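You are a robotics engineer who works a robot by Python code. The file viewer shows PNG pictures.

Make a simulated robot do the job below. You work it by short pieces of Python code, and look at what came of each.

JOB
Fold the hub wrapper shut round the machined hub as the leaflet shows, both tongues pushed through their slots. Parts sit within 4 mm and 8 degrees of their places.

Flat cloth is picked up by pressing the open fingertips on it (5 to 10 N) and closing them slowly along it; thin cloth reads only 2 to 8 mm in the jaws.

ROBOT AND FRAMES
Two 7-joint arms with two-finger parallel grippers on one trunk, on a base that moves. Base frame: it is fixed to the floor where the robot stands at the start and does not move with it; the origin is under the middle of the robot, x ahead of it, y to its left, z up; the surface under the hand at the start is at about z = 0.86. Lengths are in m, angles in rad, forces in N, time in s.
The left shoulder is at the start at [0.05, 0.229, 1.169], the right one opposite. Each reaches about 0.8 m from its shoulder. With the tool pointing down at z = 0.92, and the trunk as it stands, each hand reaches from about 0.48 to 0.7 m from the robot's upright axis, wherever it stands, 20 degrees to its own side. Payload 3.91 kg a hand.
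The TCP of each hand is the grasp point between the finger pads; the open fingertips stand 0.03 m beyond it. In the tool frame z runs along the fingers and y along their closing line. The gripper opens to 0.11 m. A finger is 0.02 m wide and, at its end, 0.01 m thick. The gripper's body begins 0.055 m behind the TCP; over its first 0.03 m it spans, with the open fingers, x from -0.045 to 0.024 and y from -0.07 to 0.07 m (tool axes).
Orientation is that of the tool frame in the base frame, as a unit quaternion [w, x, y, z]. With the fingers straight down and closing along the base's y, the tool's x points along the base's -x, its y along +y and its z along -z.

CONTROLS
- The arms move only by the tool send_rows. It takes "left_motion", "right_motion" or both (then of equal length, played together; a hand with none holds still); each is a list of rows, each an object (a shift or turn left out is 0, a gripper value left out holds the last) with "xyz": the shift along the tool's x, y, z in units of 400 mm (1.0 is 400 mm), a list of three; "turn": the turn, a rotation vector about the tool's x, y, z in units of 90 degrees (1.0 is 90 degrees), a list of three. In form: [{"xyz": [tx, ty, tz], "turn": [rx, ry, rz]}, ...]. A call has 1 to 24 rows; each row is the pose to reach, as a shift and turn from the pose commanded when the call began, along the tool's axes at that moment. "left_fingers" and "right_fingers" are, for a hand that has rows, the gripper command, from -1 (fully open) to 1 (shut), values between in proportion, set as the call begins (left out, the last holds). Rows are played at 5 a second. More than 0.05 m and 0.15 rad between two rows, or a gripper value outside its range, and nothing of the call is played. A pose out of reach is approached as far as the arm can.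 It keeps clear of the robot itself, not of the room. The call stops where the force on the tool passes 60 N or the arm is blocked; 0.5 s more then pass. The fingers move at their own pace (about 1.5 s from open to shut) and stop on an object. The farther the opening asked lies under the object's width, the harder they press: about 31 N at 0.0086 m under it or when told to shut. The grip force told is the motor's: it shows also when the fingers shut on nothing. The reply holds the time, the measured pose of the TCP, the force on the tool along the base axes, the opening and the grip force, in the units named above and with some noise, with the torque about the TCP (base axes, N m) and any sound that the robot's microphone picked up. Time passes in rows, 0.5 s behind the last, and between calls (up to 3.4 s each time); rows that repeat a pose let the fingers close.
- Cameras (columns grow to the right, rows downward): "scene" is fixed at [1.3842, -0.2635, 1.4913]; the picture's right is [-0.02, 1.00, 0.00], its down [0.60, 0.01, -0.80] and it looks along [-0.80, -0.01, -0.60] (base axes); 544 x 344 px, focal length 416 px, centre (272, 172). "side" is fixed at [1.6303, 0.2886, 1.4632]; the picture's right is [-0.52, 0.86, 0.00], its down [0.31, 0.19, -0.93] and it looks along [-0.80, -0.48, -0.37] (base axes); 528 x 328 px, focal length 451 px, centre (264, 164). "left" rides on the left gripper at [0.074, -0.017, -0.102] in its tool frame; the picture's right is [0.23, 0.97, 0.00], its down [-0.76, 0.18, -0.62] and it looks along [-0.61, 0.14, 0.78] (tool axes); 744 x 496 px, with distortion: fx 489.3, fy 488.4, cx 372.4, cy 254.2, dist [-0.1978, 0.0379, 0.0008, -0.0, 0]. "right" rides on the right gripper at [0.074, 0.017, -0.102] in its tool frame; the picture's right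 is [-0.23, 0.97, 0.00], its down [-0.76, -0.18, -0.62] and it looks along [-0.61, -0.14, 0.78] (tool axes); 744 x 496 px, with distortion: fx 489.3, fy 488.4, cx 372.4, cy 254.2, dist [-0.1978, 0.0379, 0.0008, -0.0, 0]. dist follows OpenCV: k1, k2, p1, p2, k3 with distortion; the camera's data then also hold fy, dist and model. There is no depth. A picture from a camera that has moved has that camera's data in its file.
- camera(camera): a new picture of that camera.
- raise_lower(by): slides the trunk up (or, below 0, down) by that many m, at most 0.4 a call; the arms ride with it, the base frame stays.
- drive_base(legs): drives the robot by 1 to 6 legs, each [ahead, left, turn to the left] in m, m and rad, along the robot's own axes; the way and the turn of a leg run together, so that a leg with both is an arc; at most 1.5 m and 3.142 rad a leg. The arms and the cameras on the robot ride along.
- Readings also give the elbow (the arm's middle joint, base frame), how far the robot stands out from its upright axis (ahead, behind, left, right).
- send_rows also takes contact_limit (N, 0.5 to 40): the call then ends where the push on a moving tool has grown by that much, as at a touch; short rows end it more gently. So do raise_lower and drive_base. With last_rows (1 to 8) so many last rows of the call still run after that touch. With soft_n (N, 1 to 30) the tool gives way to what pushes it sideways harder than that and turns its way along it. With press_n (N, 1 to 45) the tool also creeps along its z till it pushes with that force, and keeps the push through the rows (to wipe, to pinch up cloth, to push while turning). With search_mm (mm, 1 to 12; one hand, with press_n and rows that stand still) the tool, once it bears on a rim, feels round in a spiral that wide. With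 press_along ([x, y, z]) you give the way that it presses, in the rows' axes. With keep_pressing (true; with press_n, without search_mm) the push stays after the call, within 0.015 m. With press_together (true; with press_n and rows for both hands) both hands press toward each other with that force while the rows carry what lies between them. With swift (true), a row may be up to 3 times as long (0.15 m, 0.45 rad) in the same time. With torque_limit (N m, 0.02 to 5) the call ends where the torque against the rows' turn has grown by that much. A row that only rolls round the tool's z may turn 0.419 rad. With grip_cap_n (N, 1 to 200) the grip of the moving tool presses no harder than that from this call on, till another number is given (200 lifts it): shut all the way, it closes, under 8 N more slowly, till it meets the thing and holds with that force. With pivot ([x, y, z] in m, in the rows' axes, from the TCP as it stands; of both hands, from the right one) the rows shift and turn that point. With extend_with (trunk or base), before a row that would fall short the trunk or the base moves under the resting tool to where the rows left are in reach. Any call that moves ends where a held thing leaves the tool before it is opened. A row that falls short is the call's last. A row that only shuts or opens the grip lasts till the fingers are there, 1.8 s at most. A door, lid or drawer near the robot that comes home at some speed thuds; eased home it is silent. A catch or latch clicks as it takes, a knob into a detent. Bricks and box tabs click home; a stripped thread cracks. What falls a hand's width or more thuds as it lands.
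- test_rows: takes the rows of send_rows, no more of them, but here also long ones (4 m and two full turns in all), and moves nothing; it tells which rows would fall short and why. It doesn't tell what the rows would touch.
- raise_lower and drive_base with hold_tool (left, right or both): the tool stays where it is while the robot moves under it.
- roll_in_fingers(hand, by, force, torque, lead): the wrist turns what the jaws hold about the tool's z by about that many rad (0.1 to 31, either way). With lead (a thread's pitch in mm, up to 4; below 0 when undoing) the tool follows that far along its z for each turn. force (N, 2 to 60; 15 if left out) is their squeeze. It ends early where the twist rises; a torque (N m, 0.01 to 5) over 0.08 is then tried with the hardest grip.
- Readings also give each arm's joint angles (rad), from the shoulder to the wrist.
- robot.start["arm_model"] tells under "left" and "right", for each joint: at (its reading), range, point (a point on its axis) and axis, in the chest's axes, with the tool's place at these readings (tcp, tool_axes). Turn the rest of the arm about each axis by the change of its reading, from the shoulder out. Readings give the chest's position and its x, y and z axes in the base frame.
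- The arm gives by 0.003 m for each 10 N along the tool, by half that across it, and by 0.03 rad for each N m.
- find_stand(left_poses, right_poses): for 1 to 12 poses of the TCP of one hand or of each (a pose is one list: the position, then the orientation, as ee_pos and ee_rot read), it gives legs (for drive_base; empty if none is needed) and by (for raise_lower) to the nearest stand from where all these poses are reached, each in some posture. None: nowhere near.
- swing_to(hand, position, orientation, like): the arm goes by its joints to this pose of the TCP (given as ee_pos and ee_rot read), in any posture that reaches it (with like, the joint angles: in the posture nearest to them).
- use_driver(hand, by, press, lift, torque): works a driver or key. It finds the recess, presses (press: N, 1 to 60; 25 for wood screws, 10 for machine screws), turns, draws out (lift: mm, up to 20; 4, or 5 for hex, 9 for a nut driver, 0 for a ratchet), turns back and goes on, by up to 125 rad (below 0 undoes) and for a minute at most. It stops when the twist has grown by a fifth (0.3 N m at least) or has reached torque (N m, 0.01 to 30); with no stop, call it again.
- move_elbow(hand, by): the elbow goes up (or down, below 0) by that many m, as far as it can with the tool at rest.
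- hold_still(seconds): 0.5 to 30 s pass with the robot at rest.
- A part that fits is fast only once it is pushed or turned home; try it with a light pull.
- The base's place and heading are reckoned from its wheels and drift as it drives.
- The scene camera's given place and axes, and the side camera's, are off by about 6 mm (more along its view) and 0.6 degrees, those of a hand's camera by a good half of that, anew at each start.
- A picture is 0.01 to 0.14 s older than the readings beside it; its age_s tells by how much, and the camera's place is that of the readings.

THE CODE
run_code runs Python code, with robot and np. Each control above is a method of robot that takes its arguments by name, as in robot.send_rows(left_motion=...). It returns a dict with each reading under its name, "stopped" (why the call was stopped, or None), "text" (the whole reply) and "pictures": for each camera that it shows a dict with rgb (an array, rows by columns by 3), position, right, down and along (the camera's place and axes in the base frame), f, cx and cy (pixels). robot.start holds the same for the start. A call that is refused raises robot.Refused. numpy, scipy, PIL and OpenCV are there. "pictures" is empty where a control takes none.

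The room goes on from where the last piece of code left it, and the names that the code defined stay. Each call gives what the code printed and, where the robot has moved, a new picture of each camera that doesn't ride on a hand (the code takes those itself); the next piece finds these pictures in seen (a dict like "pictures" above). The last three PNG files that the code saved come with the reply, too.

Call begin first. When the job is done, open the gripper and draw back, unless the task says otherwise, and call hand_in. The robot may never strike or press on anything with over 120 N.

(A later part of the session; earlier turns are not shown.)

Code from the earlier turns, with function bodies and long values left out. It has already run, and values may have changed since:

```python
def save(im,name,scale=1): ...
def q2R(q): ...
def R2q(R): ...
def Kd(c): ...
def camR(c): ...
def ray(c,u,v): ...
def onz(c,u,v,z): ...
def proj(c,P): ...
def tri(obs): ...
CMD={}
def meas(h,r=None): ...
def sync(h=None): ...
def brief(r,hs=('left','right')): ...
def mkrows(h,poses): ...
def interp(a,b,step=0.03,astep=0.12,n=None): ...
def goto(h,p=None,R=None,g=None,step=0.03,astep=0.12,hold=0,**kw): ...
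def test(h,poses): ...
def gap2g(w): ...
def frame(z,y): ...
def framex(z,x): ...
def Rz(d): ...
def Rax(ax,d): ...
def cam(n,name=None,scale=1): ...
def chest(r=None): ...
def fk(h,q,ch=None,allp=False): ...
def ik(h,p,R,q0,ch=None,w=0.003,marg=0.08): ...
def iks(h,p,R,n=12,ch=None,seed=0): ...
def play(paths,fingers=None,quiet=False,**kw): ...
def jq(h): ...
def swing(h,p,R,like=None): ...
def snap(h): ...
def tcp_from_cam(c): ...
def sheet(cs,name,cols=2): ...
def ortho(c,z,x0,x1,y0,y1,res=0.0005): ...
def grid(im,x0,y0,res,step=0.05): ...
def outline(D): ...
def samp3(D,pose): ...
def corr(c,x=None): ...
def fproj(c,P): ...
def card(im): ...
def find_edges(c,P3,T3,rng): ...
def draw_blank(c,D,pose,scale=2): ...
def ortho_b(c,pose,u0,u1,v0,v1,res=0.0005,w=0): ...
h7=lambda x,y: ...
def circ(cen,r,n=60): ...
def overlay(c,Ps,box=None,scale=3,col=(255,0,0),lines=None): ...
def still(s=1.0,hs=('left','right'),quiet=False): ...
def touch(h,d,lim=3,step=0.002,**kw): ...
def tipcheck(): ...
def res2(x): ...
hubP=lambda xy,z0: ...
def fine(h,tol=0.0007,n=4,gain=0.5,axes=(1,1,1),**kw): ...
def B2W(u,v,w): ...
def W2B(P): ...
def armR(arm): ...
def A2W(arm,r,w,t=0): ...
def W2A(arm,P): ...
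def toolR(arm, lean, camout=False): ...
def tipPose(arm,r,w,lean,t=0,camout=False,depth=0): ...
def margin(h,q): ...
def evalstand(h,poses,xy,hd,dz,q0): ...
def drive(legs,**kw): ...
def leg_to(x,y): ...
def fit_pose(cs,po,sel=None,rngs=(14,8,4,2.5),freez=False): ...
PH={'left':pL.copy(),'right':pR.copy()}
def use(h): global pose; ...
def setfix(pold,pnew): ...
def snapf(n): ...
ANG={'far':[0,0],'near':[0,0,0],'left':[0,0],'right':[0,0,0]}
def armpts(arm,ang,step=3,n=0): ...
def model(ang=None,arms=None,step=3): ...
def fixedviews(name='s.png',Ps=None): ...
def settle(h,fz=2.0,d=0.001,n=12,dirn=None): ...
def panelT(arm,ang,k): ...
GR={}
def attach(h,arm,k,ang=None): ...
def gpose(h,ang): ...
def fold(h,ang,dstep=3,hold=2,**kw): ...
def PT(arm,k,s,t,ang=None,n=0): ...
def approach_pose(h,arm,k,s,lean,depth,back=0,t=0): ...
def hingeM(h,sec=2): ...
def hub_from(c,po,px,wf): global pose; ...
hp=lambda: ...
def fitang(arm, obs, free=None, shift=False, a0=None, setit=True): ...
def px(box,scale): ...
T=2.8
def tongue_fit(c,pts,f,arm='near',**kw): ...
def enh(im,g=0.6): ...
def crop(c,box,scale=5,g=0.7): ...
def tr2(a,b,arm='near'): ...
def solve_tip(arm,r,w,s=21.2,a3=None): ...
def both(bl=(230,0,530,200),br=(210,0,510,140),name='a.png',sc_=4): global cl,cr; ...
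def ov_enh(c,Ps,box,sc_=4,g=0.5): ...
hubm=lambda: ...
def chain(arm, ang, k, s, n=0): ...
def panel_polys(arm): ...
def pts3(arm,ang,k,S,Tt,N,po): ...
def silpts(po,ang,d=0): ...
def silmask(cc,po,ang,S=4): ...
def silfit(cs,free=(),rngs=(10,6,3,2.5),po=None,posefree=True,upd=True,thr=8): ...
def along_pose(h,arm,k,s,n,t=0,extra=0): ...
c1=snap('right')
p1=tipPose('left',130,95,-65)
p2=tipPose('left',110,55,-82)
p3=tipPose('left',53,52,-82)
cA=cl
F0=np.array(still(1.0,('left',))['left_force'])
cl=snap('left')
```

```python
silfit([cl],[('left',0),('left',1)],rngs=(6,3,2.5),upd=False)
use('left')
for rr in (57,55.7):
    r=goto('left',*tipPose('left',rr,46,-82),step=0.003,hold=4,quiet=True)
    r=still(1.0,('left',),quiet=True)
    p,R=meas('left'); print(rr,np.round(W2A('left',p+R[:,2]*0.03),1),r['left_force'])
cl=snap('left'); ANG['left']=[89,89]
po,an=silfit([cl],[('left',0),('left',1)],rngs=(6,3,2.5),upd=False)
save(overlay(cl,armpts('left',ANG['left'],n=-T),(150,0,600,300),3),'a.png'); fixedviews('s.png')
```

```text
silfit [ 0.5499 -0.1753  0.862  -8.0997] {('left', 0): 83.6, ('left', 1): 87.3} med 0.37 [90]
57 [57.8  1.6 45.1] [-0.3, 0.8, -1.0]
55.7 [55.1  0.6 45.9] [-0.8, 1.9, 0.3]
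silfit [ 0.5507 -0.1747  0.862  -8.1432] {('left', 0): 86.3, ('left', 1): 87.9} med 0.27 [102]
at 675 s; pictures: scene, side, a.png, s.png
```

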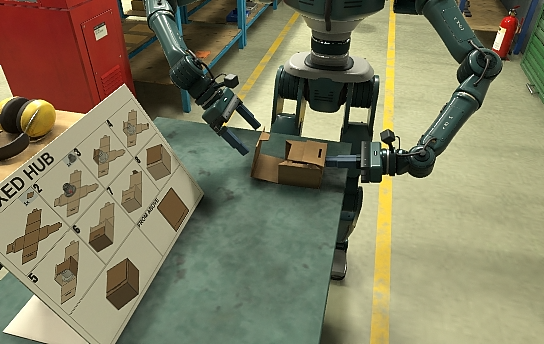

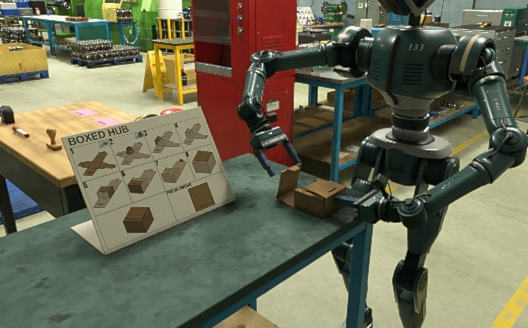

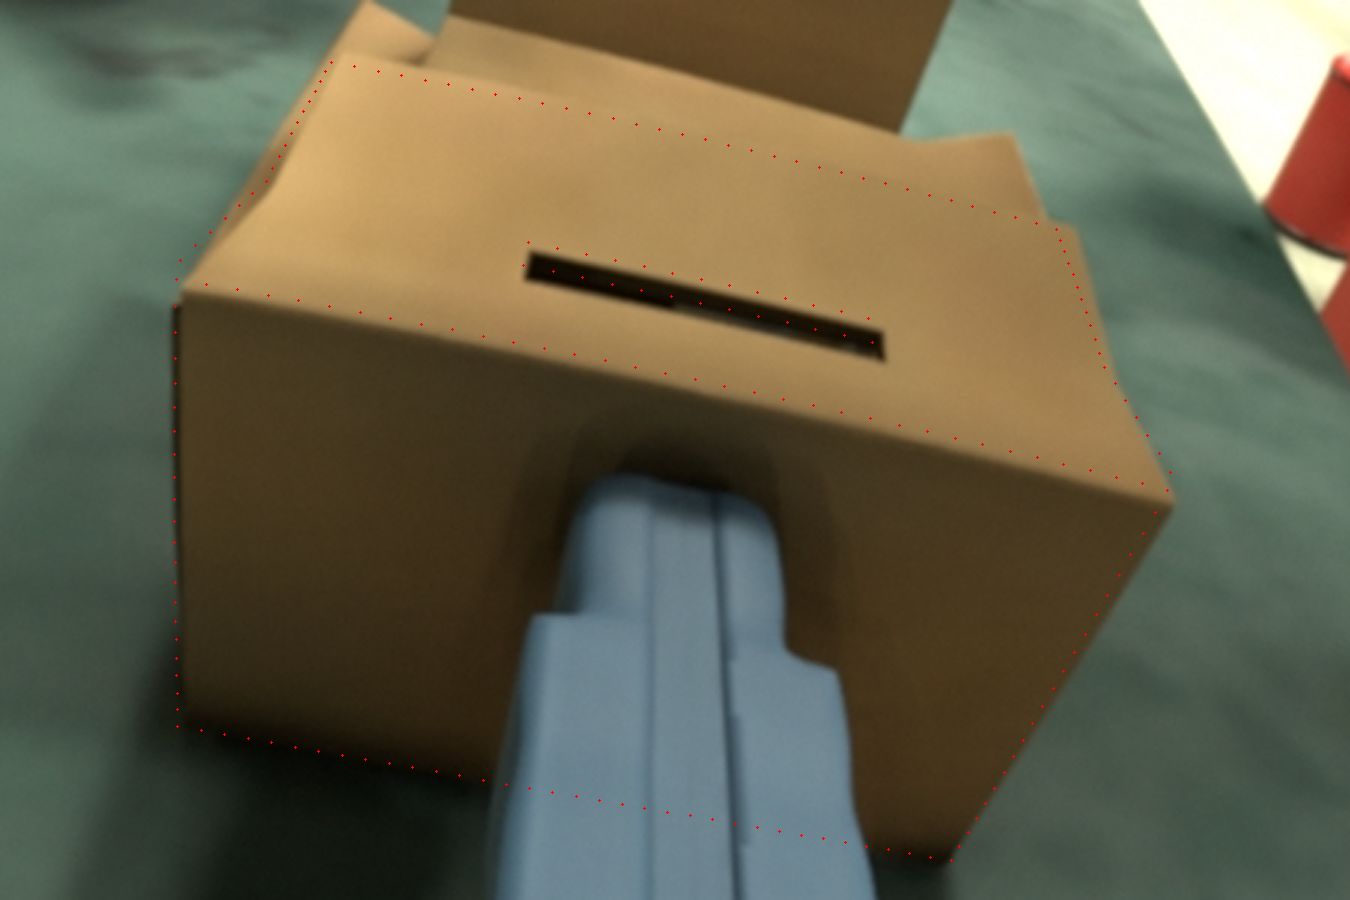

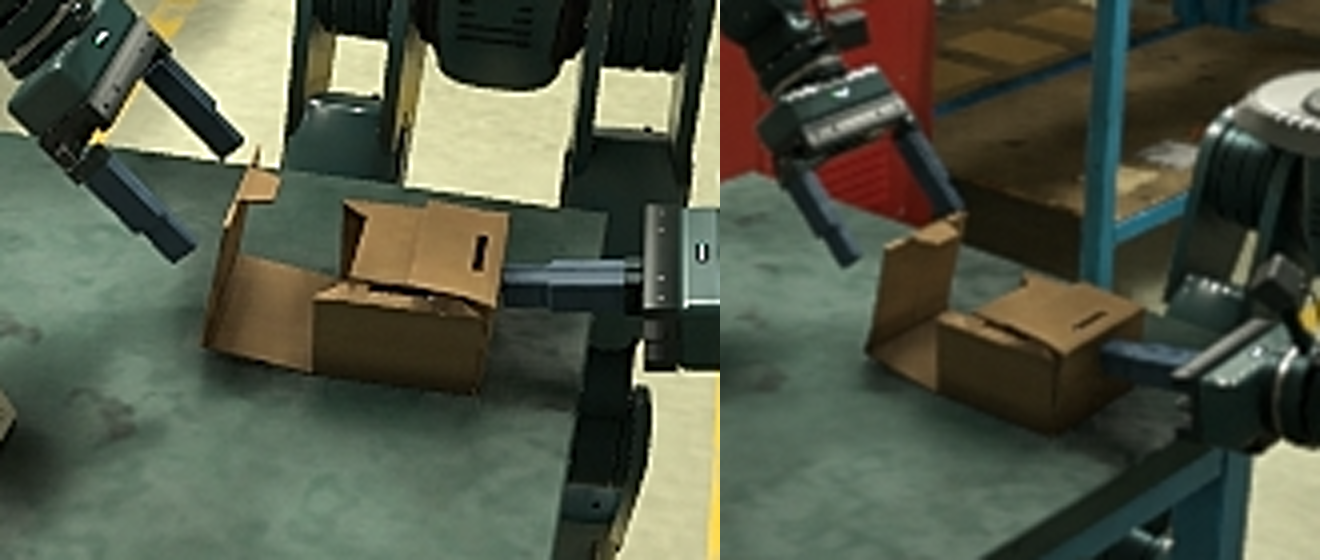

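```python
PH['left']=po; ANG['left']=an['left']
c1=snap('right'); silfit([c1],[('right',0),('right',1)],rngs=(6,3,2.5))
use('right'); ab=sum(ANG['right'][:2])
pa=approach_pose('right','right',1,58,ab-180,2.5,back=24,t=0.7)
test('right',[pa])
r=goto('right',*pa,step=0.012,astep=0.08,hold=2); fine('right')
c3=snap('right'); silfit([c3],[('right',0),('right',1)],rngs=(8,4,3,2.5))
save(overlay(c3,model(),(150,0,650,300),3),'a.png')
```

```text
silfit [ 0.5495 -0.1755  0.8635 -8.5767] {('right', 0): 6.3, ('right', 1): 94.3} med 0.23 [127]
every row is in reach
t=677.4 stopped=None
  right p=[ 0.5269 -0.3335  0.9357] F=[-0.6 -0.2  0.1] M=[-0.02  0.   -0.01] gap=0.1100 g=0.1
  fine right [ 0.5249 -0.3334  0.9352] err mm [-1.6 -0.8 -0.6] ang [ 0.1  -0.   -0.06]
silfit [ 0.5502 -0.1754  0.8635 -8.346 ] {('right', 0): 8.5, ('right', 1): 91.8} med 0.15 [124]
at 680 s; pictures: scene, side, a.png
```

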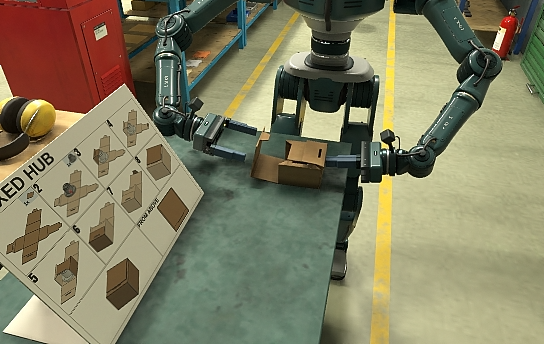

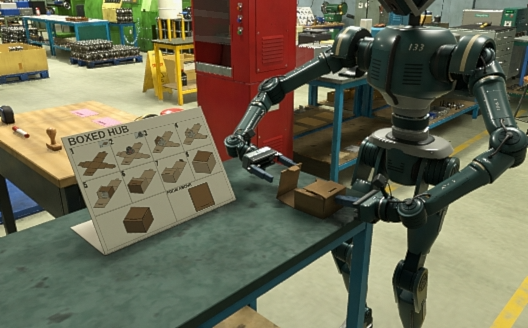

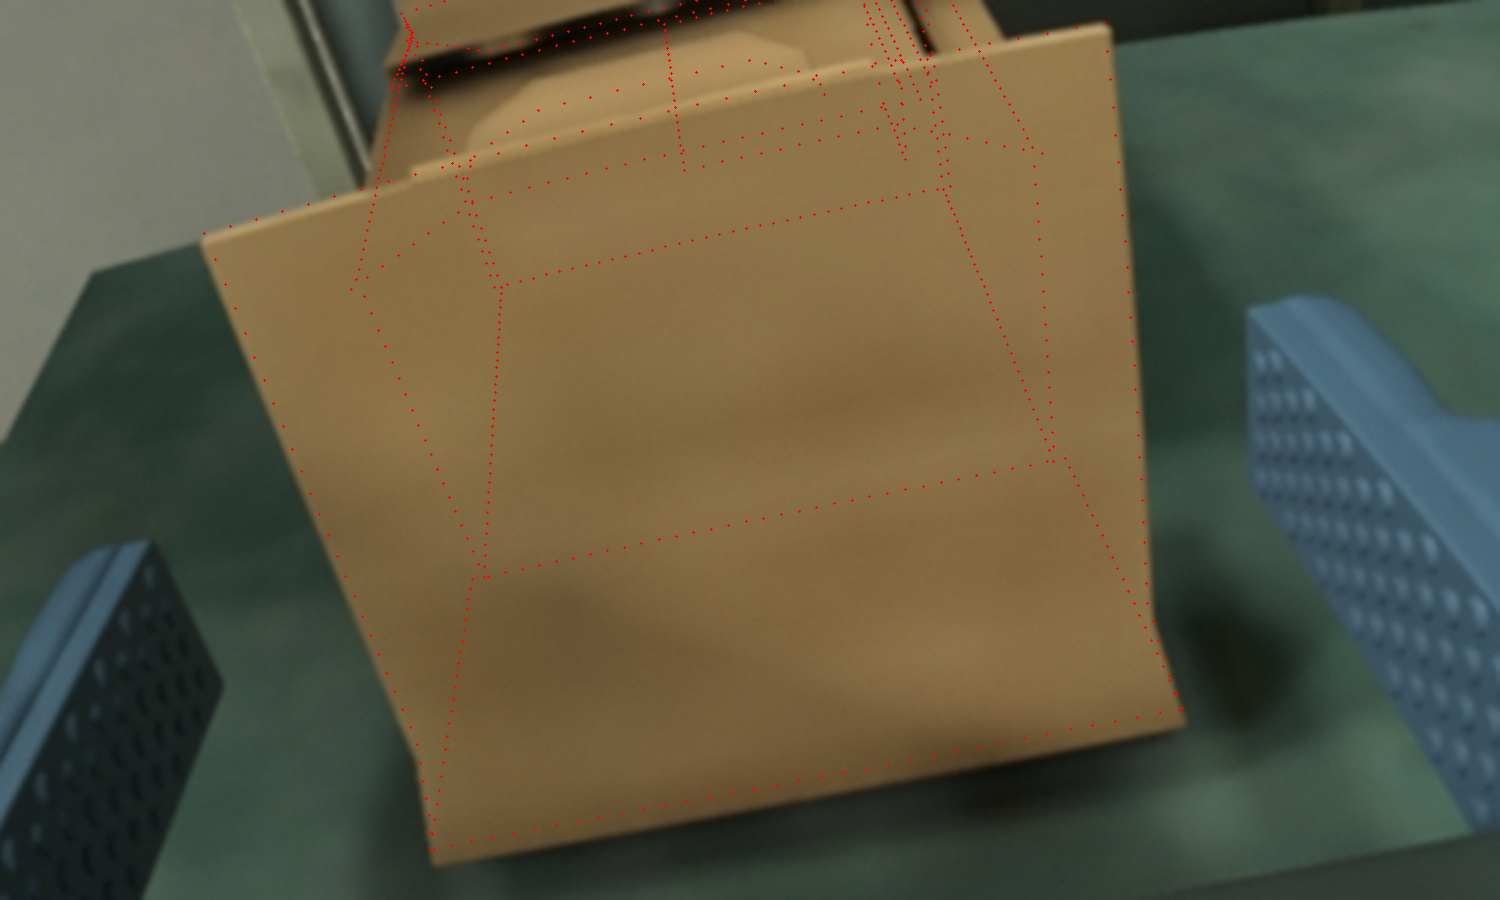

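```python
use('right'); ab=sum(ANG['right'][:2])
pg=approach_pose('right','right',1,58,ab-180,3.0,back=0,t=0.6)
r=goto('right',*pg,step=0.008,hold=2); fine('right')
r=goto('right',g=gap2g(0.085),hold=8,grip_cap_n=20)
r=still(1.0)
attach('right','right',1)
cr=snap('right'); use('right'); save(overlay(cr,model(),None,2),'a.png')
for a in ([20,92],[40,88],[60,80],[75,72],[87,70],[88,76],[89,84]):
    print(a,np.round(chain('right',a+[89],2,21.2,-T/2),1),np.round(chain('right',a+[89],1,58,3),1))
```

```text
t=681.0 stopped=None
  right p=[ 0.5306 -0.3083  0.9335] F=[ 0.9  0.4 -0.1] M=[-0.01 -0.02  0.  ] gap=0.1100 g=0.1
  fine right [ 0.5294 -0.3085  0.9348] err mm [-1.8  0.2  0.9] ang [-0.23  0.1  -0.35]
t=686.0 stopped=None
  right p=[ 0.5307 -0.3094  0.9331] F=[ 0.2 -0.5  0. ] M=[ 0.02 -0.02  0.02] gap=0.0939 g=18.2
t=687.0 stopped=None
  left p=[ 0.5618 -0.0911  0.9111] F=[-0.5  0.8  0.2] M=[-0.08  0.02 -0.01] gap=0.0000 g=22.8
  right p=[ 0.5307 -0.3094  0.9331] F=[-0.5  0.   0.8] M=[ 0.01  0.02 -0.01] gap=0.0939 g=17.6
  attach: tip in panel frame (mm) [57.2  0.2  2.4]
[20, 92] [62.7 99.5] [90.7 75.2]
[40, 88] [ 31.8 102.3] [65.4 86.7]
[60, 80] [  3.  101.2] [39.  92.9]
[75, 72] [-18.1  97.6] [18.7 93.8]
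[87, 70] [-36.4  84.1] [ 0.5 86.7]
[88, 76] [-38.9  72.9] [-2.6 79.9]
[89, 84] [-39.7  58.2] [-4.9 70.9]
at 687 s; pictures: scene, side, a.png
```

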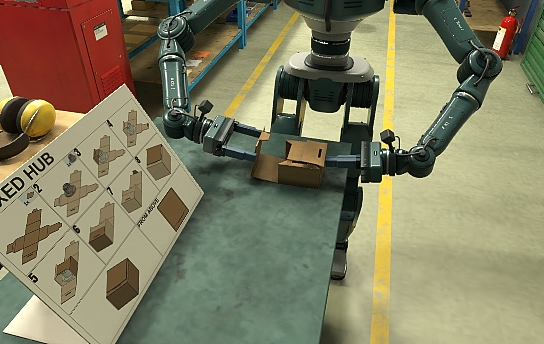

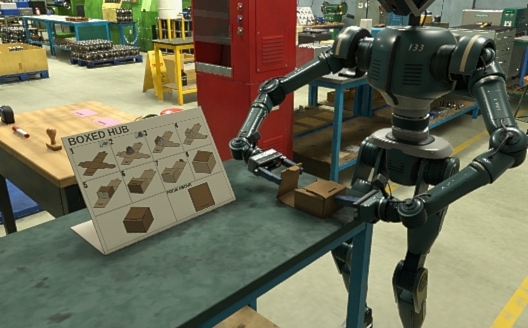

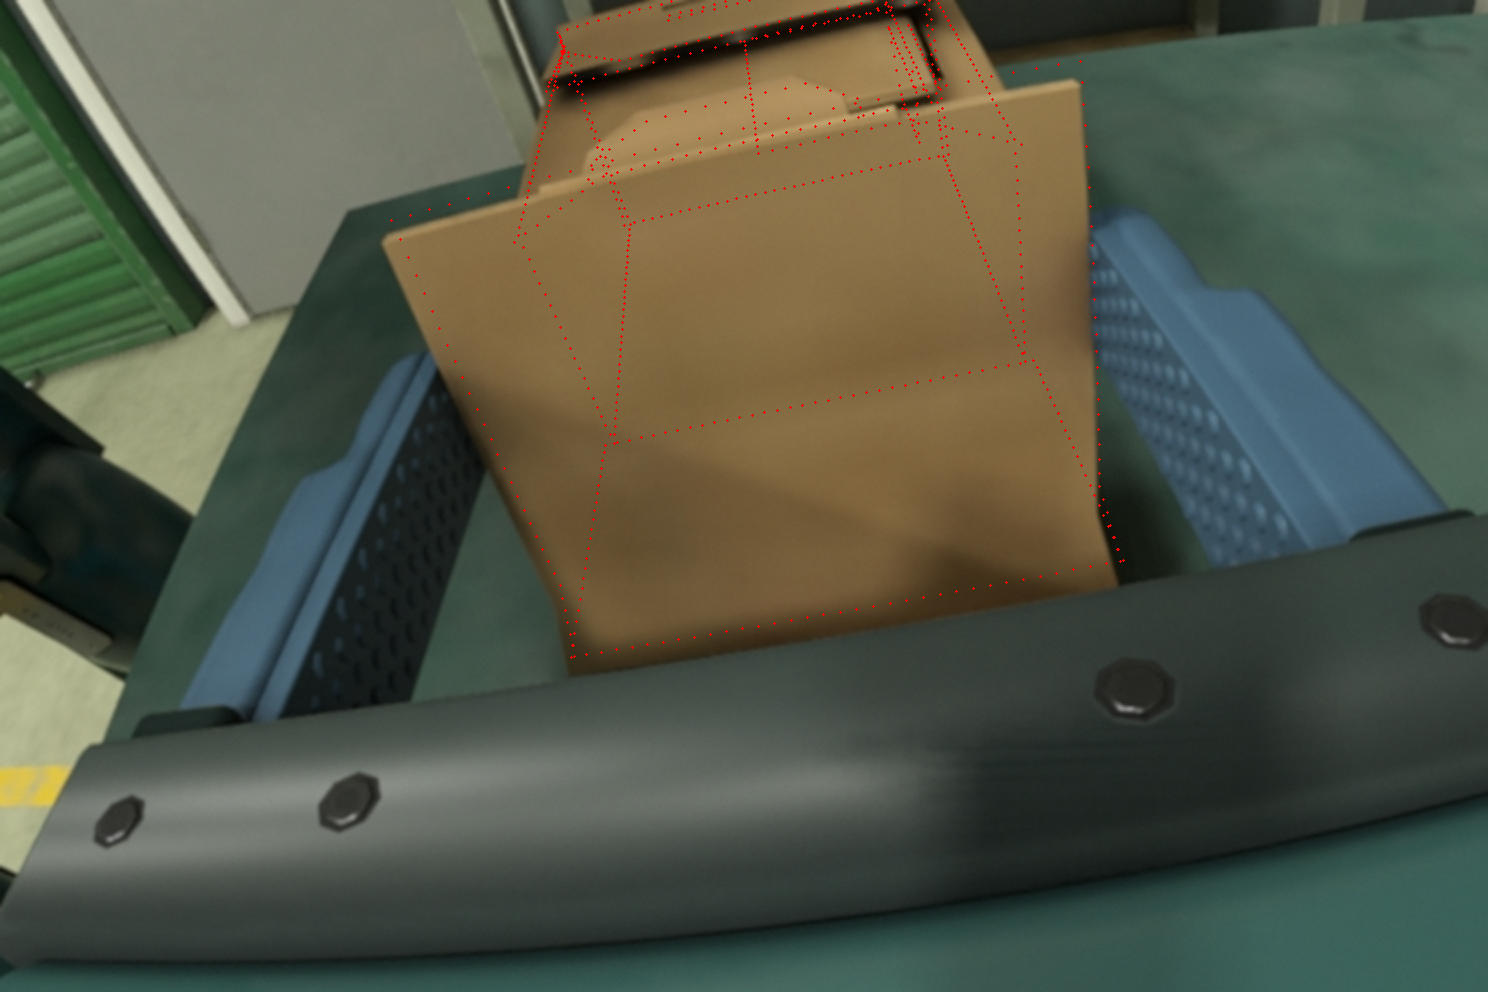

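```python
silfit([cr],[('right',0),('right',1)],rngs=(10,6,3,2.5),upd=False,posefree=False)
silfit([cr],[('right',0),('right',1)],rngs=(10,6,3,2.5))
attach('right','right',1)
save(overlay(cr,model(),(150,0,650,350),3),'a.png')
```

```text
silfit [ 0.5502 -0.1754  0.8635 -8.346 ] {('right', 0): 8.1, ('right', 1): 89.3} med 1.18 [89]
silfit [ 0.5507 -0.1761  0.8635 -9.4752] {('right', 0): 7.2, ('right', 1): 92.8} med 0.46 [113]
  attach: tip in panel frame (mm) [58.8  1.7  3.3]
at 687 s; pictures: a.png
```

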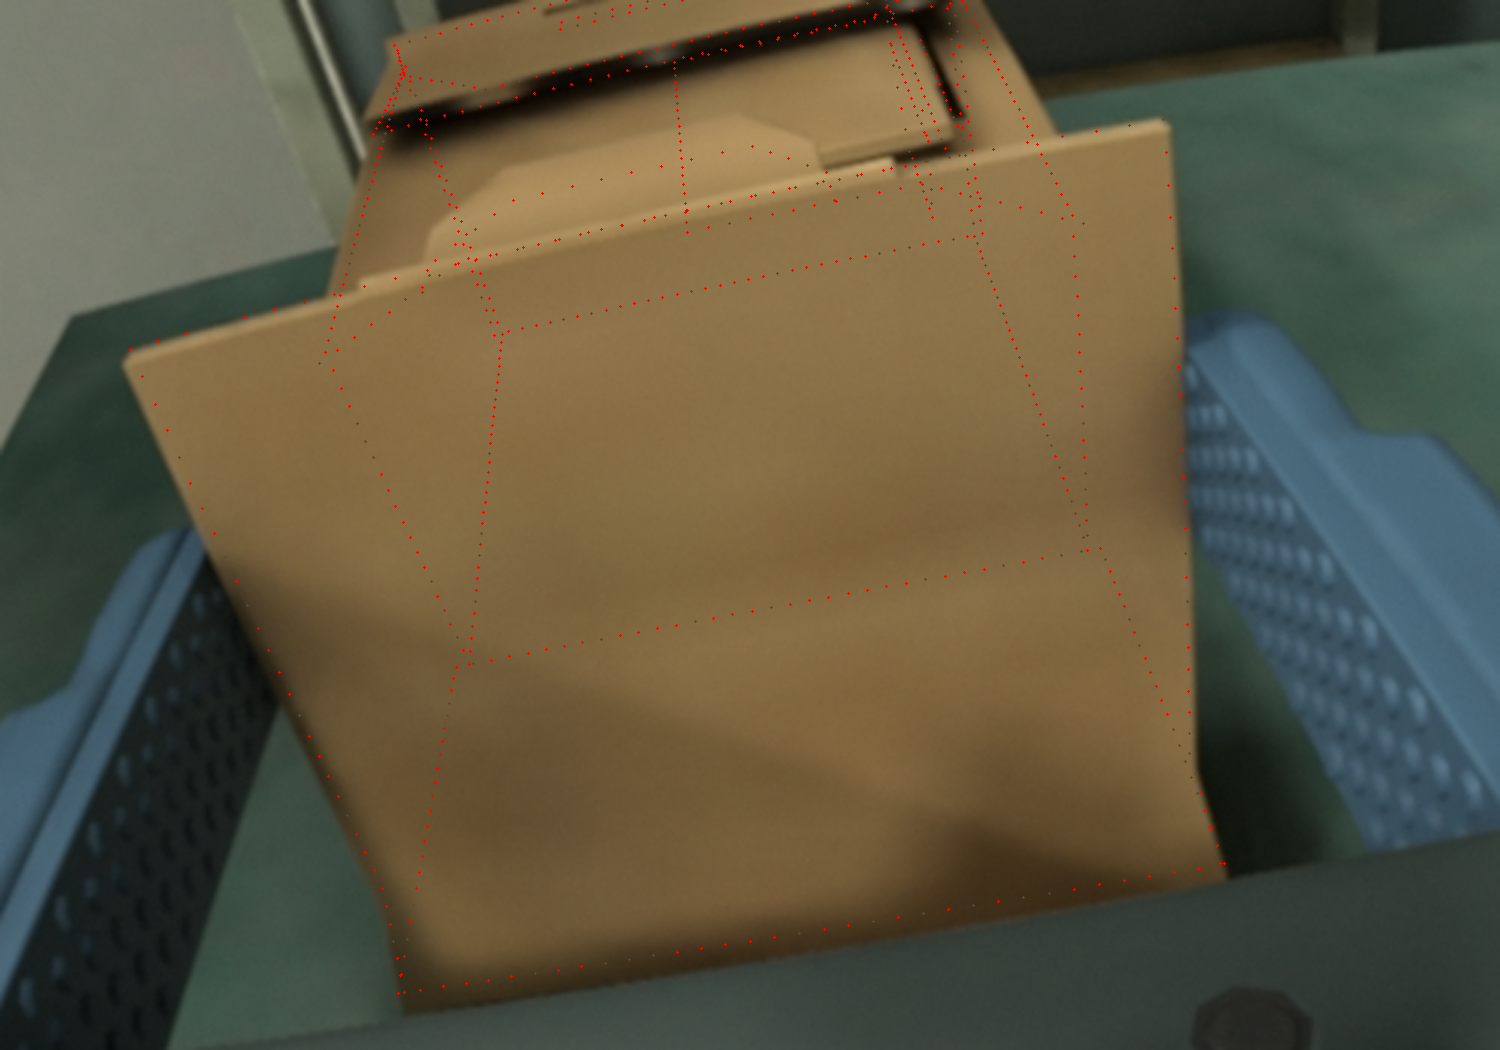

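```python
PH['right']=np.array([0.5499,-0.1757,0.8635,-8.5]); ANG['right']=[7.2,92.8,89]
attach('right','right',1); print(np.round(GR['right']['R'],3))
r=fold('right',[30,90,89],dstep=3,hold=1)
r=fold('right',[60,82,89],dstep=3,hold=3)
r=still(1.0)
cr=snap('right'); use('right'); save(overlay(cr,model(),None,2),'a.png'); fixedviews('s.png')
```

```text
attach: tip in panel frame (mm) [58.8  0.7  3. ]
[[ 1.    -0.002 -0.001]
 [ 0.002  1.    -0.001]
 [ 0.001  0.001  1.   ]]
t=689.0 stopped=None
  right p=[ 0.5353 -0.2778  0.9608] F=[-0.7 -0.8 -1. ] M=[-0.06  0.04  0.05] gap=0.0939 g=18.0
t=691.7 stopped=None
  right p=[ 0.542  -0.2304  0.9778] F=[-0.7 -0.4 -3. ] M=[ 0.05 -0.01  0.03] gap=0.0939 g=17.7
t=692.7 stopped=None
  left p=[ 0.562  -0.0913  0.911 ] F=[0.  2.  0.3] M=[ 0.01  0.   -0.01] gap=0.0000 g=22.5
  right p=[ 0.542  -0.2303  0.9778] F=[ 0.3 -0.3 -3.5] M=[0.07 0.01 0.  ] gap=0.0939 g=18.5
at 693 s; pictures: scene, side, a.png, s.png
```

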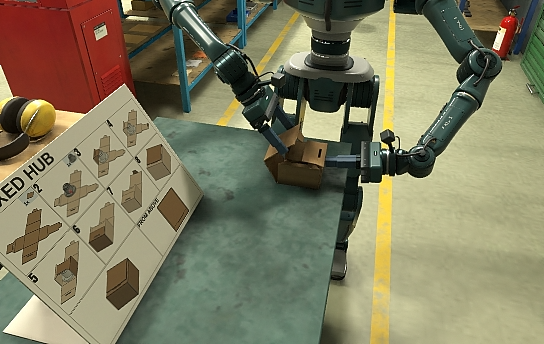

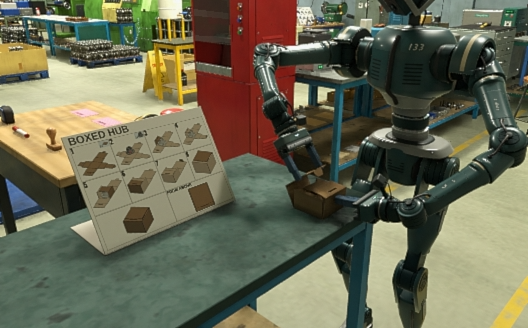

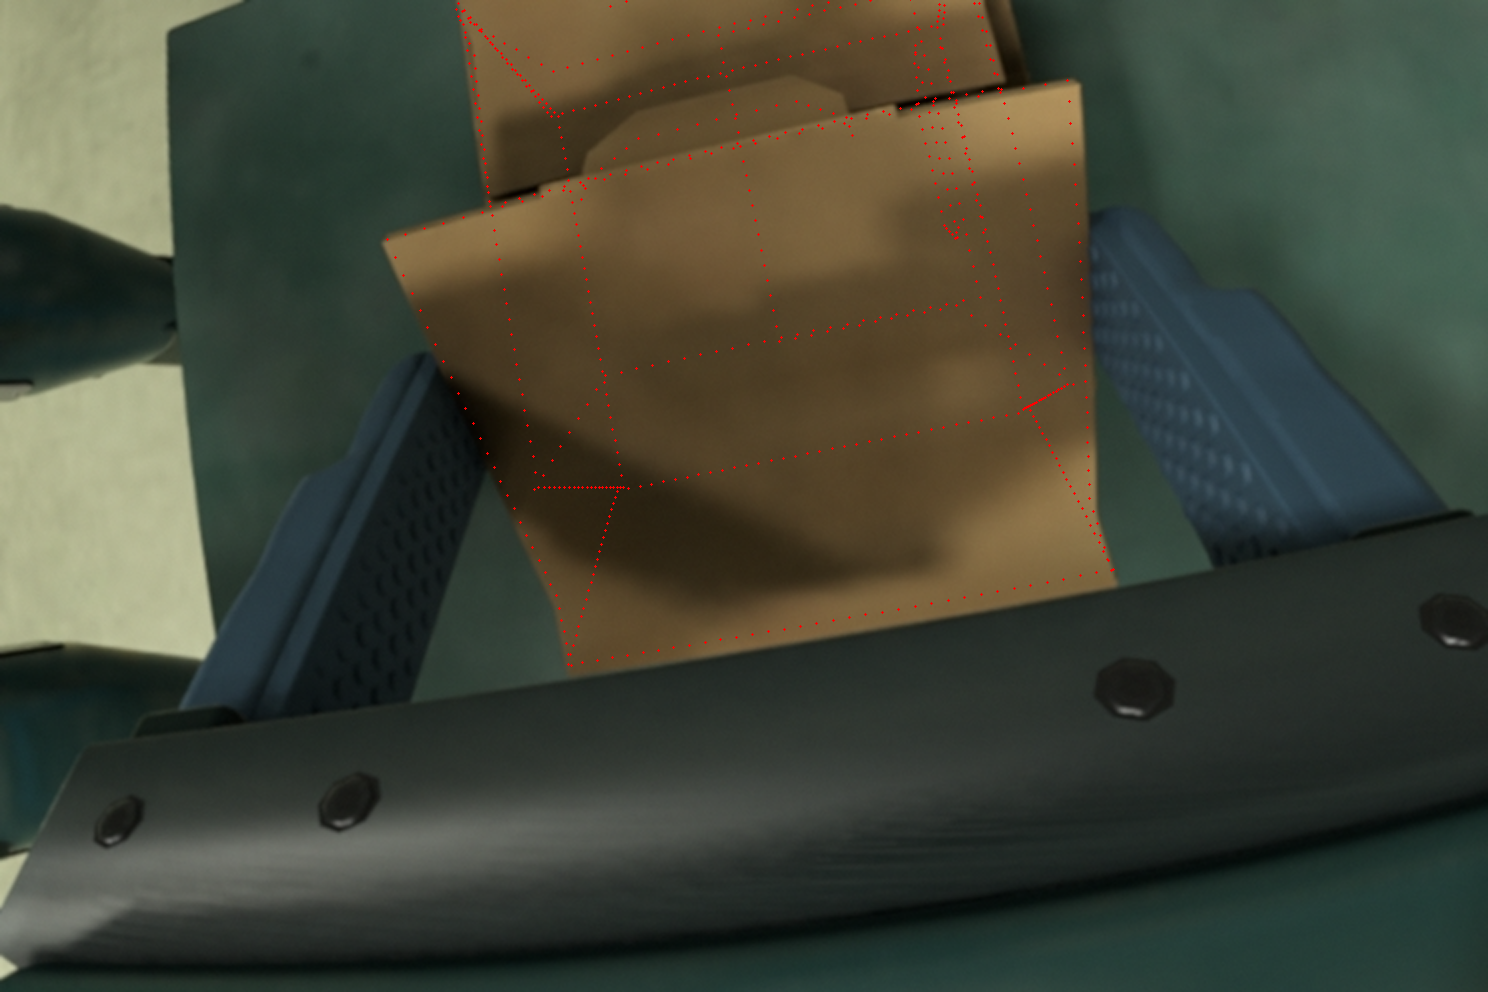

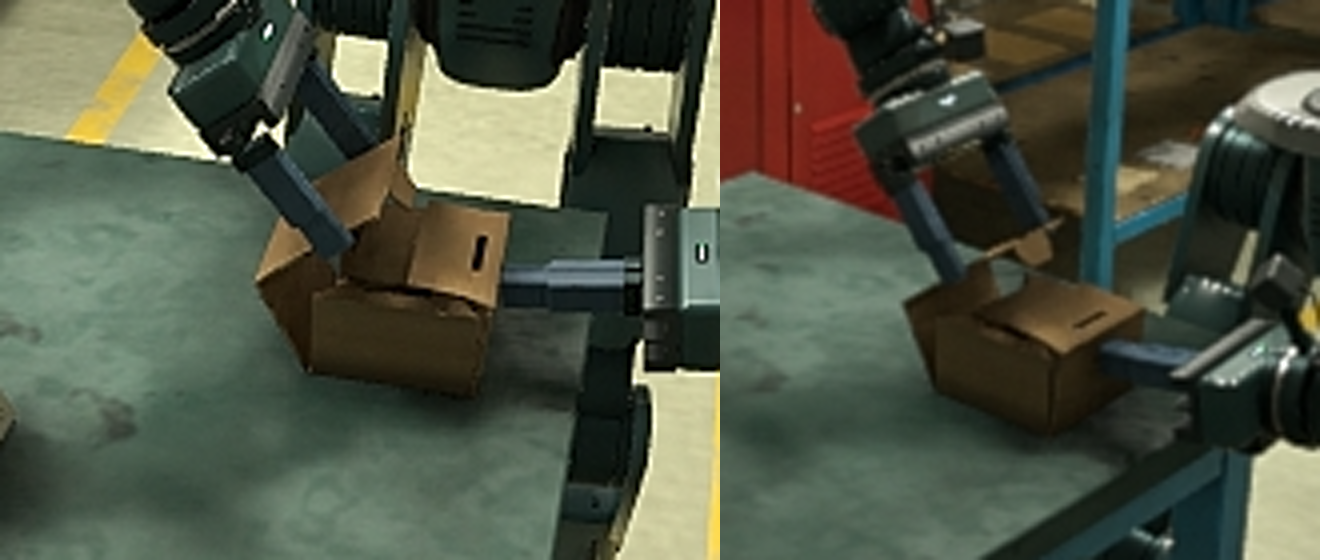

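```python
for i in range(4):
    PH['right'][2]-=0.0008
    r=fold('right',ANG['right'],hold=3,quiet=True); r=still(1.0,('right',),quiet=True)
    print(PH['right'][2],r['right_ee_pos'],r['right_force'],r['right_moment'],r['left_force'])
    if r['right_force'][2]>-1.2: break
both((180,0,560,200),(180,0,560,150),'a.png',3)
```

```text
0.8627 [0.542, -0.2303, 0.9775] [-0.4, -0.9, -1.5] [0.0, 0.04, 0.0] [0.4, 0.9, 0.3]
0.8619 [0.5419, -0.2306, 0.9773] [-0.1, -0.2, -1.2] [-0.01, 0.01, -0.01] [-0.3, 1.2, -0.4]
0.8611 [0.5419, -0.231, 0.978] [-0.8, -2.6, 1.3] [-0.15, 0.03, -0.03] [1.4, 1.3, -0.8]
at 698 s; pictures: scene, side, a.png
```

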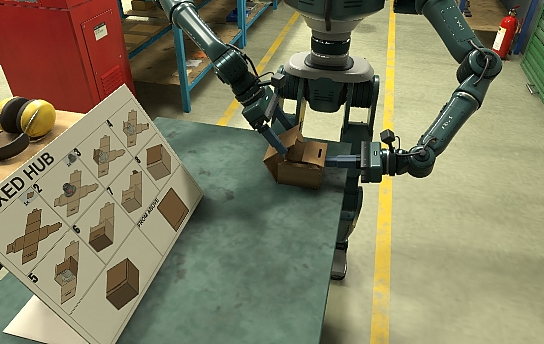

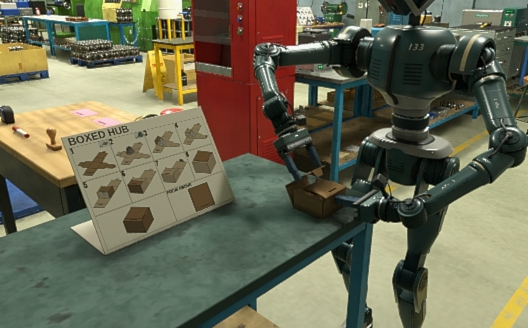

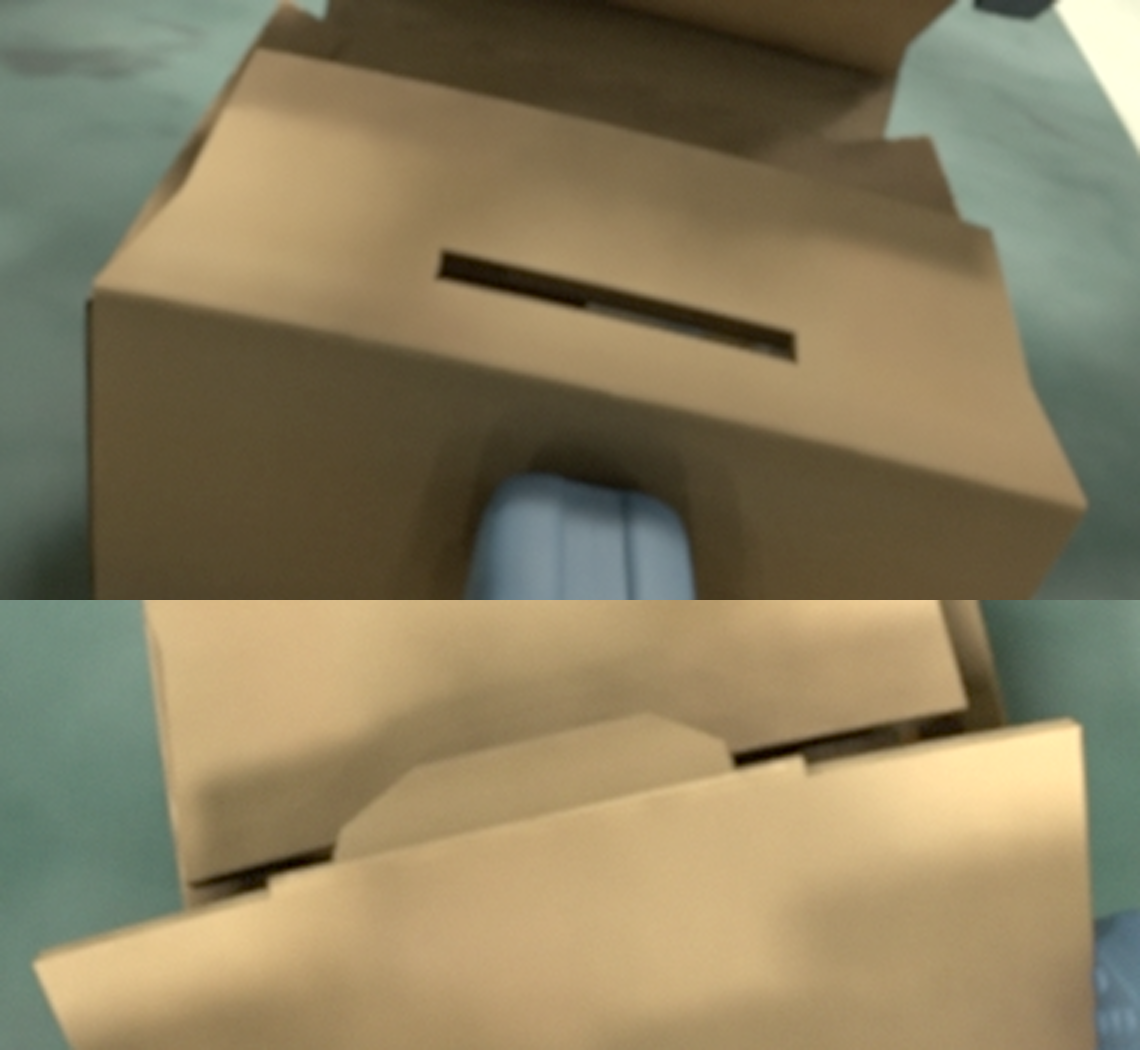

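```python
PH['right'][2]=0.8618
r=fold('right',[76,74,89],dstep=2.5,hold=2)
r=fold('right',[86,72,89],dstep=2,hold=3)
r=still(1.0)
print(chain('right',ANG['right'],2,21.2,-T/2))
both((180,0,560,200),(180,0,560,150),'a.png',3); fixedviews('s.png')
```

```text
t=700.3 stopped=None
  right p=[ 0.5467 -0.2063  0.9797] F=[-0.9 -1.4 -0.7] M=[-0.04  0.11  0.02] gap=0.0939 g=18.0
t=702.0 stopped=None
  right p=[ 0.5489 -0.1872  0.9766] F=[ 0.4 -1.1 -2.3] M=[ 0.03  0.11 -0.02] gap=0.0939 g=17.9
t=703.0 stopped=None
  left p=[ 0.5619 -0.0911  0.9109] F=[-0.3  1.3 -0.1] M=[-0.03  0.   -0.04] gap=0.0000 g=22.6
  right p=[ 0.5489 -0.187   0.9766] F=[-0.6 -1.8 -3.5] M=[ 0.03  0.1  -0.07] gap=0.0939 g=18.2
[-35.5011  82.4575]
at 703 s; pictures: scene, side, a.png, s.png
```

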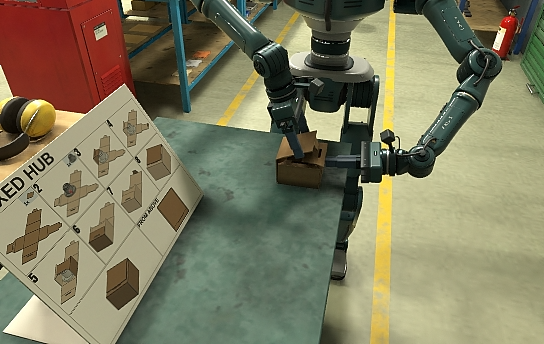

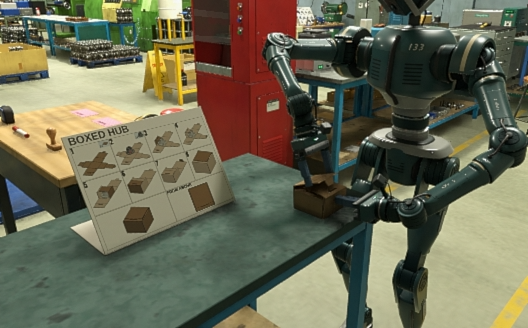

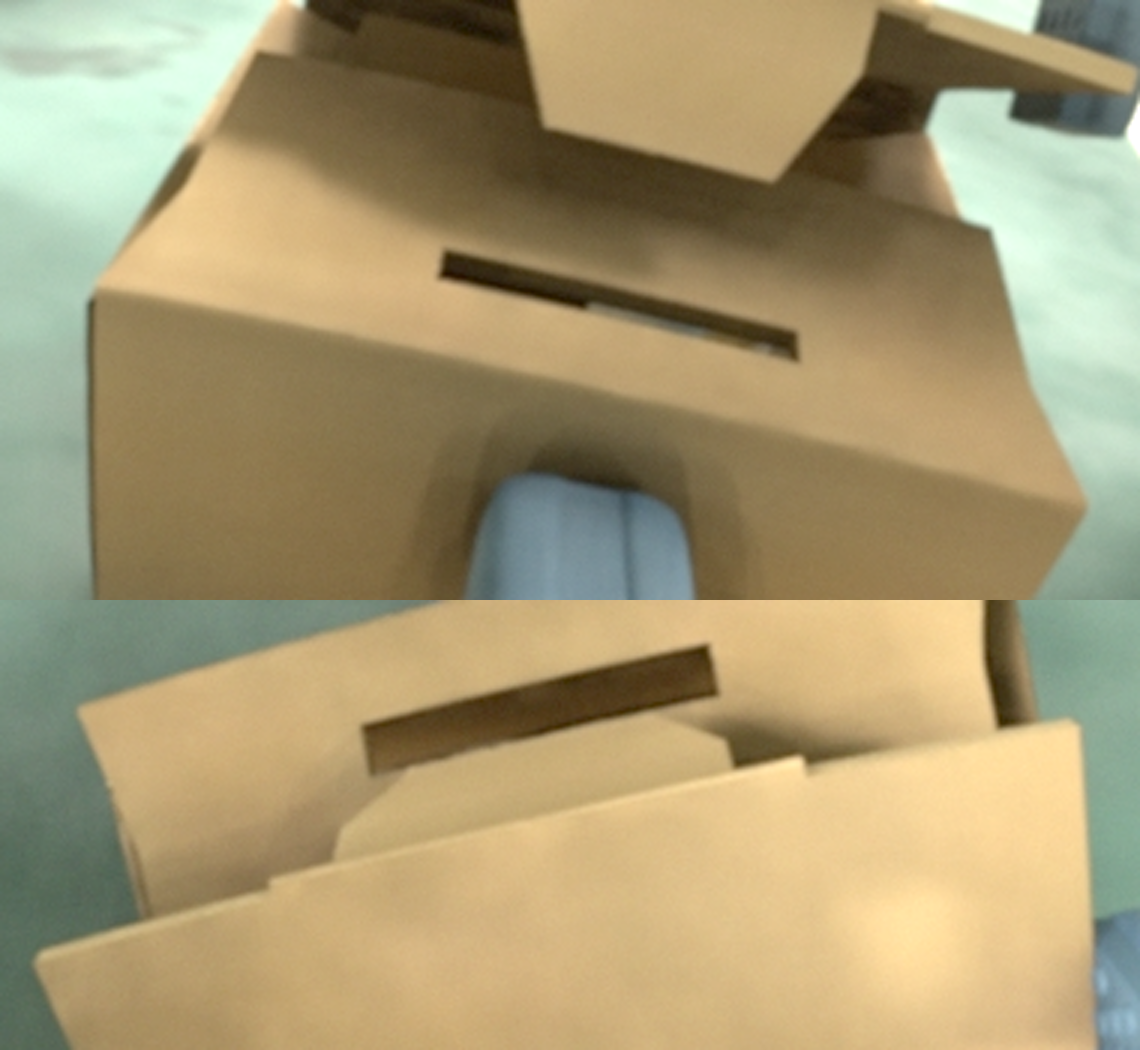

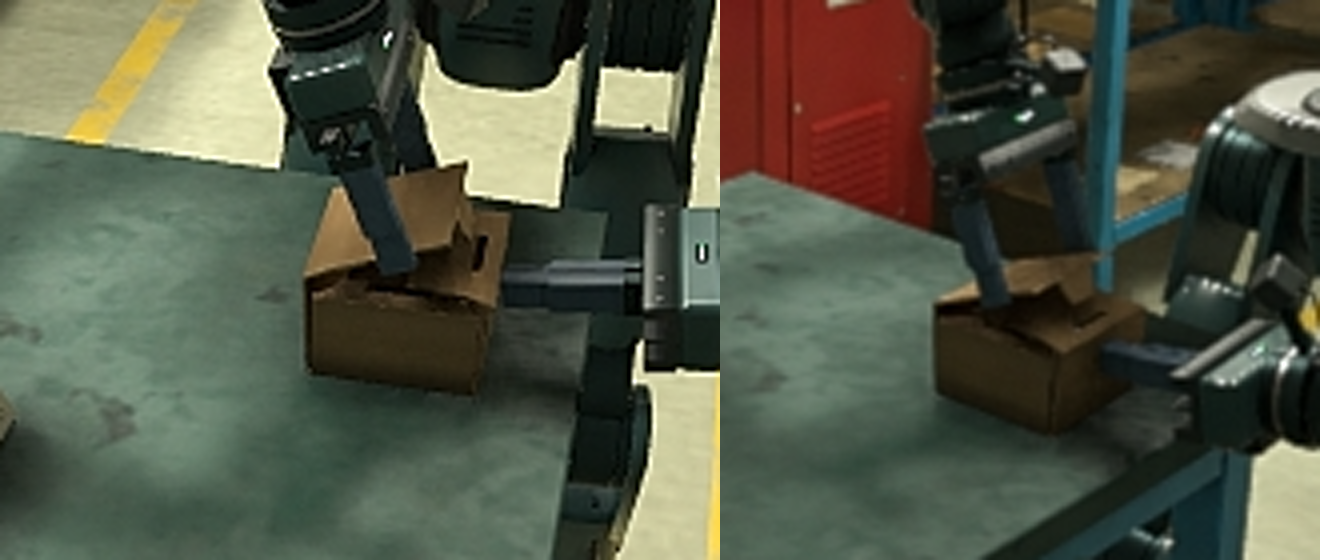

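```python
fl=px((180,0,560,200),3); fr=px((180,0,560,150),3); CL,CR=cl,cr; use('right')
for nm,a,b in [('tip far',(545,127),(650,112)),('tip near',(775,182),(415,167)),('slot in far',(445,251),(718,94)),('slot in near',(797,332),(371,176)),('slot out far',(439,277),(711,44)),('slot out near',(799,362),(362,124))]:
    P,e=tr2(a,b,'right'); print(nm,np.round(P,1),e)
```

```text
tip far [-41.7  13.1  80.9] [array([-7.8, -1.8]), array([-7.4,  1.4])]
tip near [-41.9 -10.6  81. ] [array([-4.2, -0.5]), array([-3.9,  0.4])]
slot in far [-44.   20.3  66.9] [array([-8.7, -2.1]), array([-7.8,  1.7])]
slot in near [-44.1 -17.7  67. ] [array([-2.7, -0.3]), array([-2.4,  0.2])]
slot out far [-49.5  20.5  67. ] [array([-9.7, -2.4]), array([-8.5,  1.9])]
slot out near [-50.  -17.5  66.9] [array([-2.9, -0.3]), array([-2.6,  0.2])]
at 703 s; pictures: none, as the robot has not moved
```

```python
PH['right'][2]=0.8612
pL,RL=CMD['left']; d=-armR('left')[:,0]
r=goto('left',pL+d*0.0025,hold=4)
r=fold('right',solve_tip('right',-38.3,75.5),dstep=1.5,hold=3); print(ANG['right'])
r=still(1.0)
both((180,0,560,200),(180,0,560,150),'a.png',3); fixedviews('s.png')
```

```text
t=704.1 stopped=None
  left p=[ 0.5614 -0.0937  0.911 ] F=[ 1.3  1.4 -0.1] M=[-0.03 -0.01  0.02] gap=0.0000 g=22.1
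t=705.4 stopped=None
  right p=[ 0.5501 -0.1818  0.9719] F=[ 1.2 -1.1 -0.3] M=[-0.02  0.27  0.02] gap=0.0939 g=18.0
[np.float64(87.64685609916629), np.float64(74.71879447566847), np.float64(89.0)]
t=706.4 stopped=None
  left p=[ 0.5611 -0.0938  0.9107] F=[-0.3  1.8 -1.2] M=[ 0.01 -0.02 -0.06] gap=0.0000 g=22.7
  right p=[ 0.55   -0.1819  0.9719] F=[ 1.3 -1.5  0.2] M=[-0.04  0.23  0.03] gap=0.0939 g=18.0
at 706 s; pictures: scene, side, a.png, s.png
```

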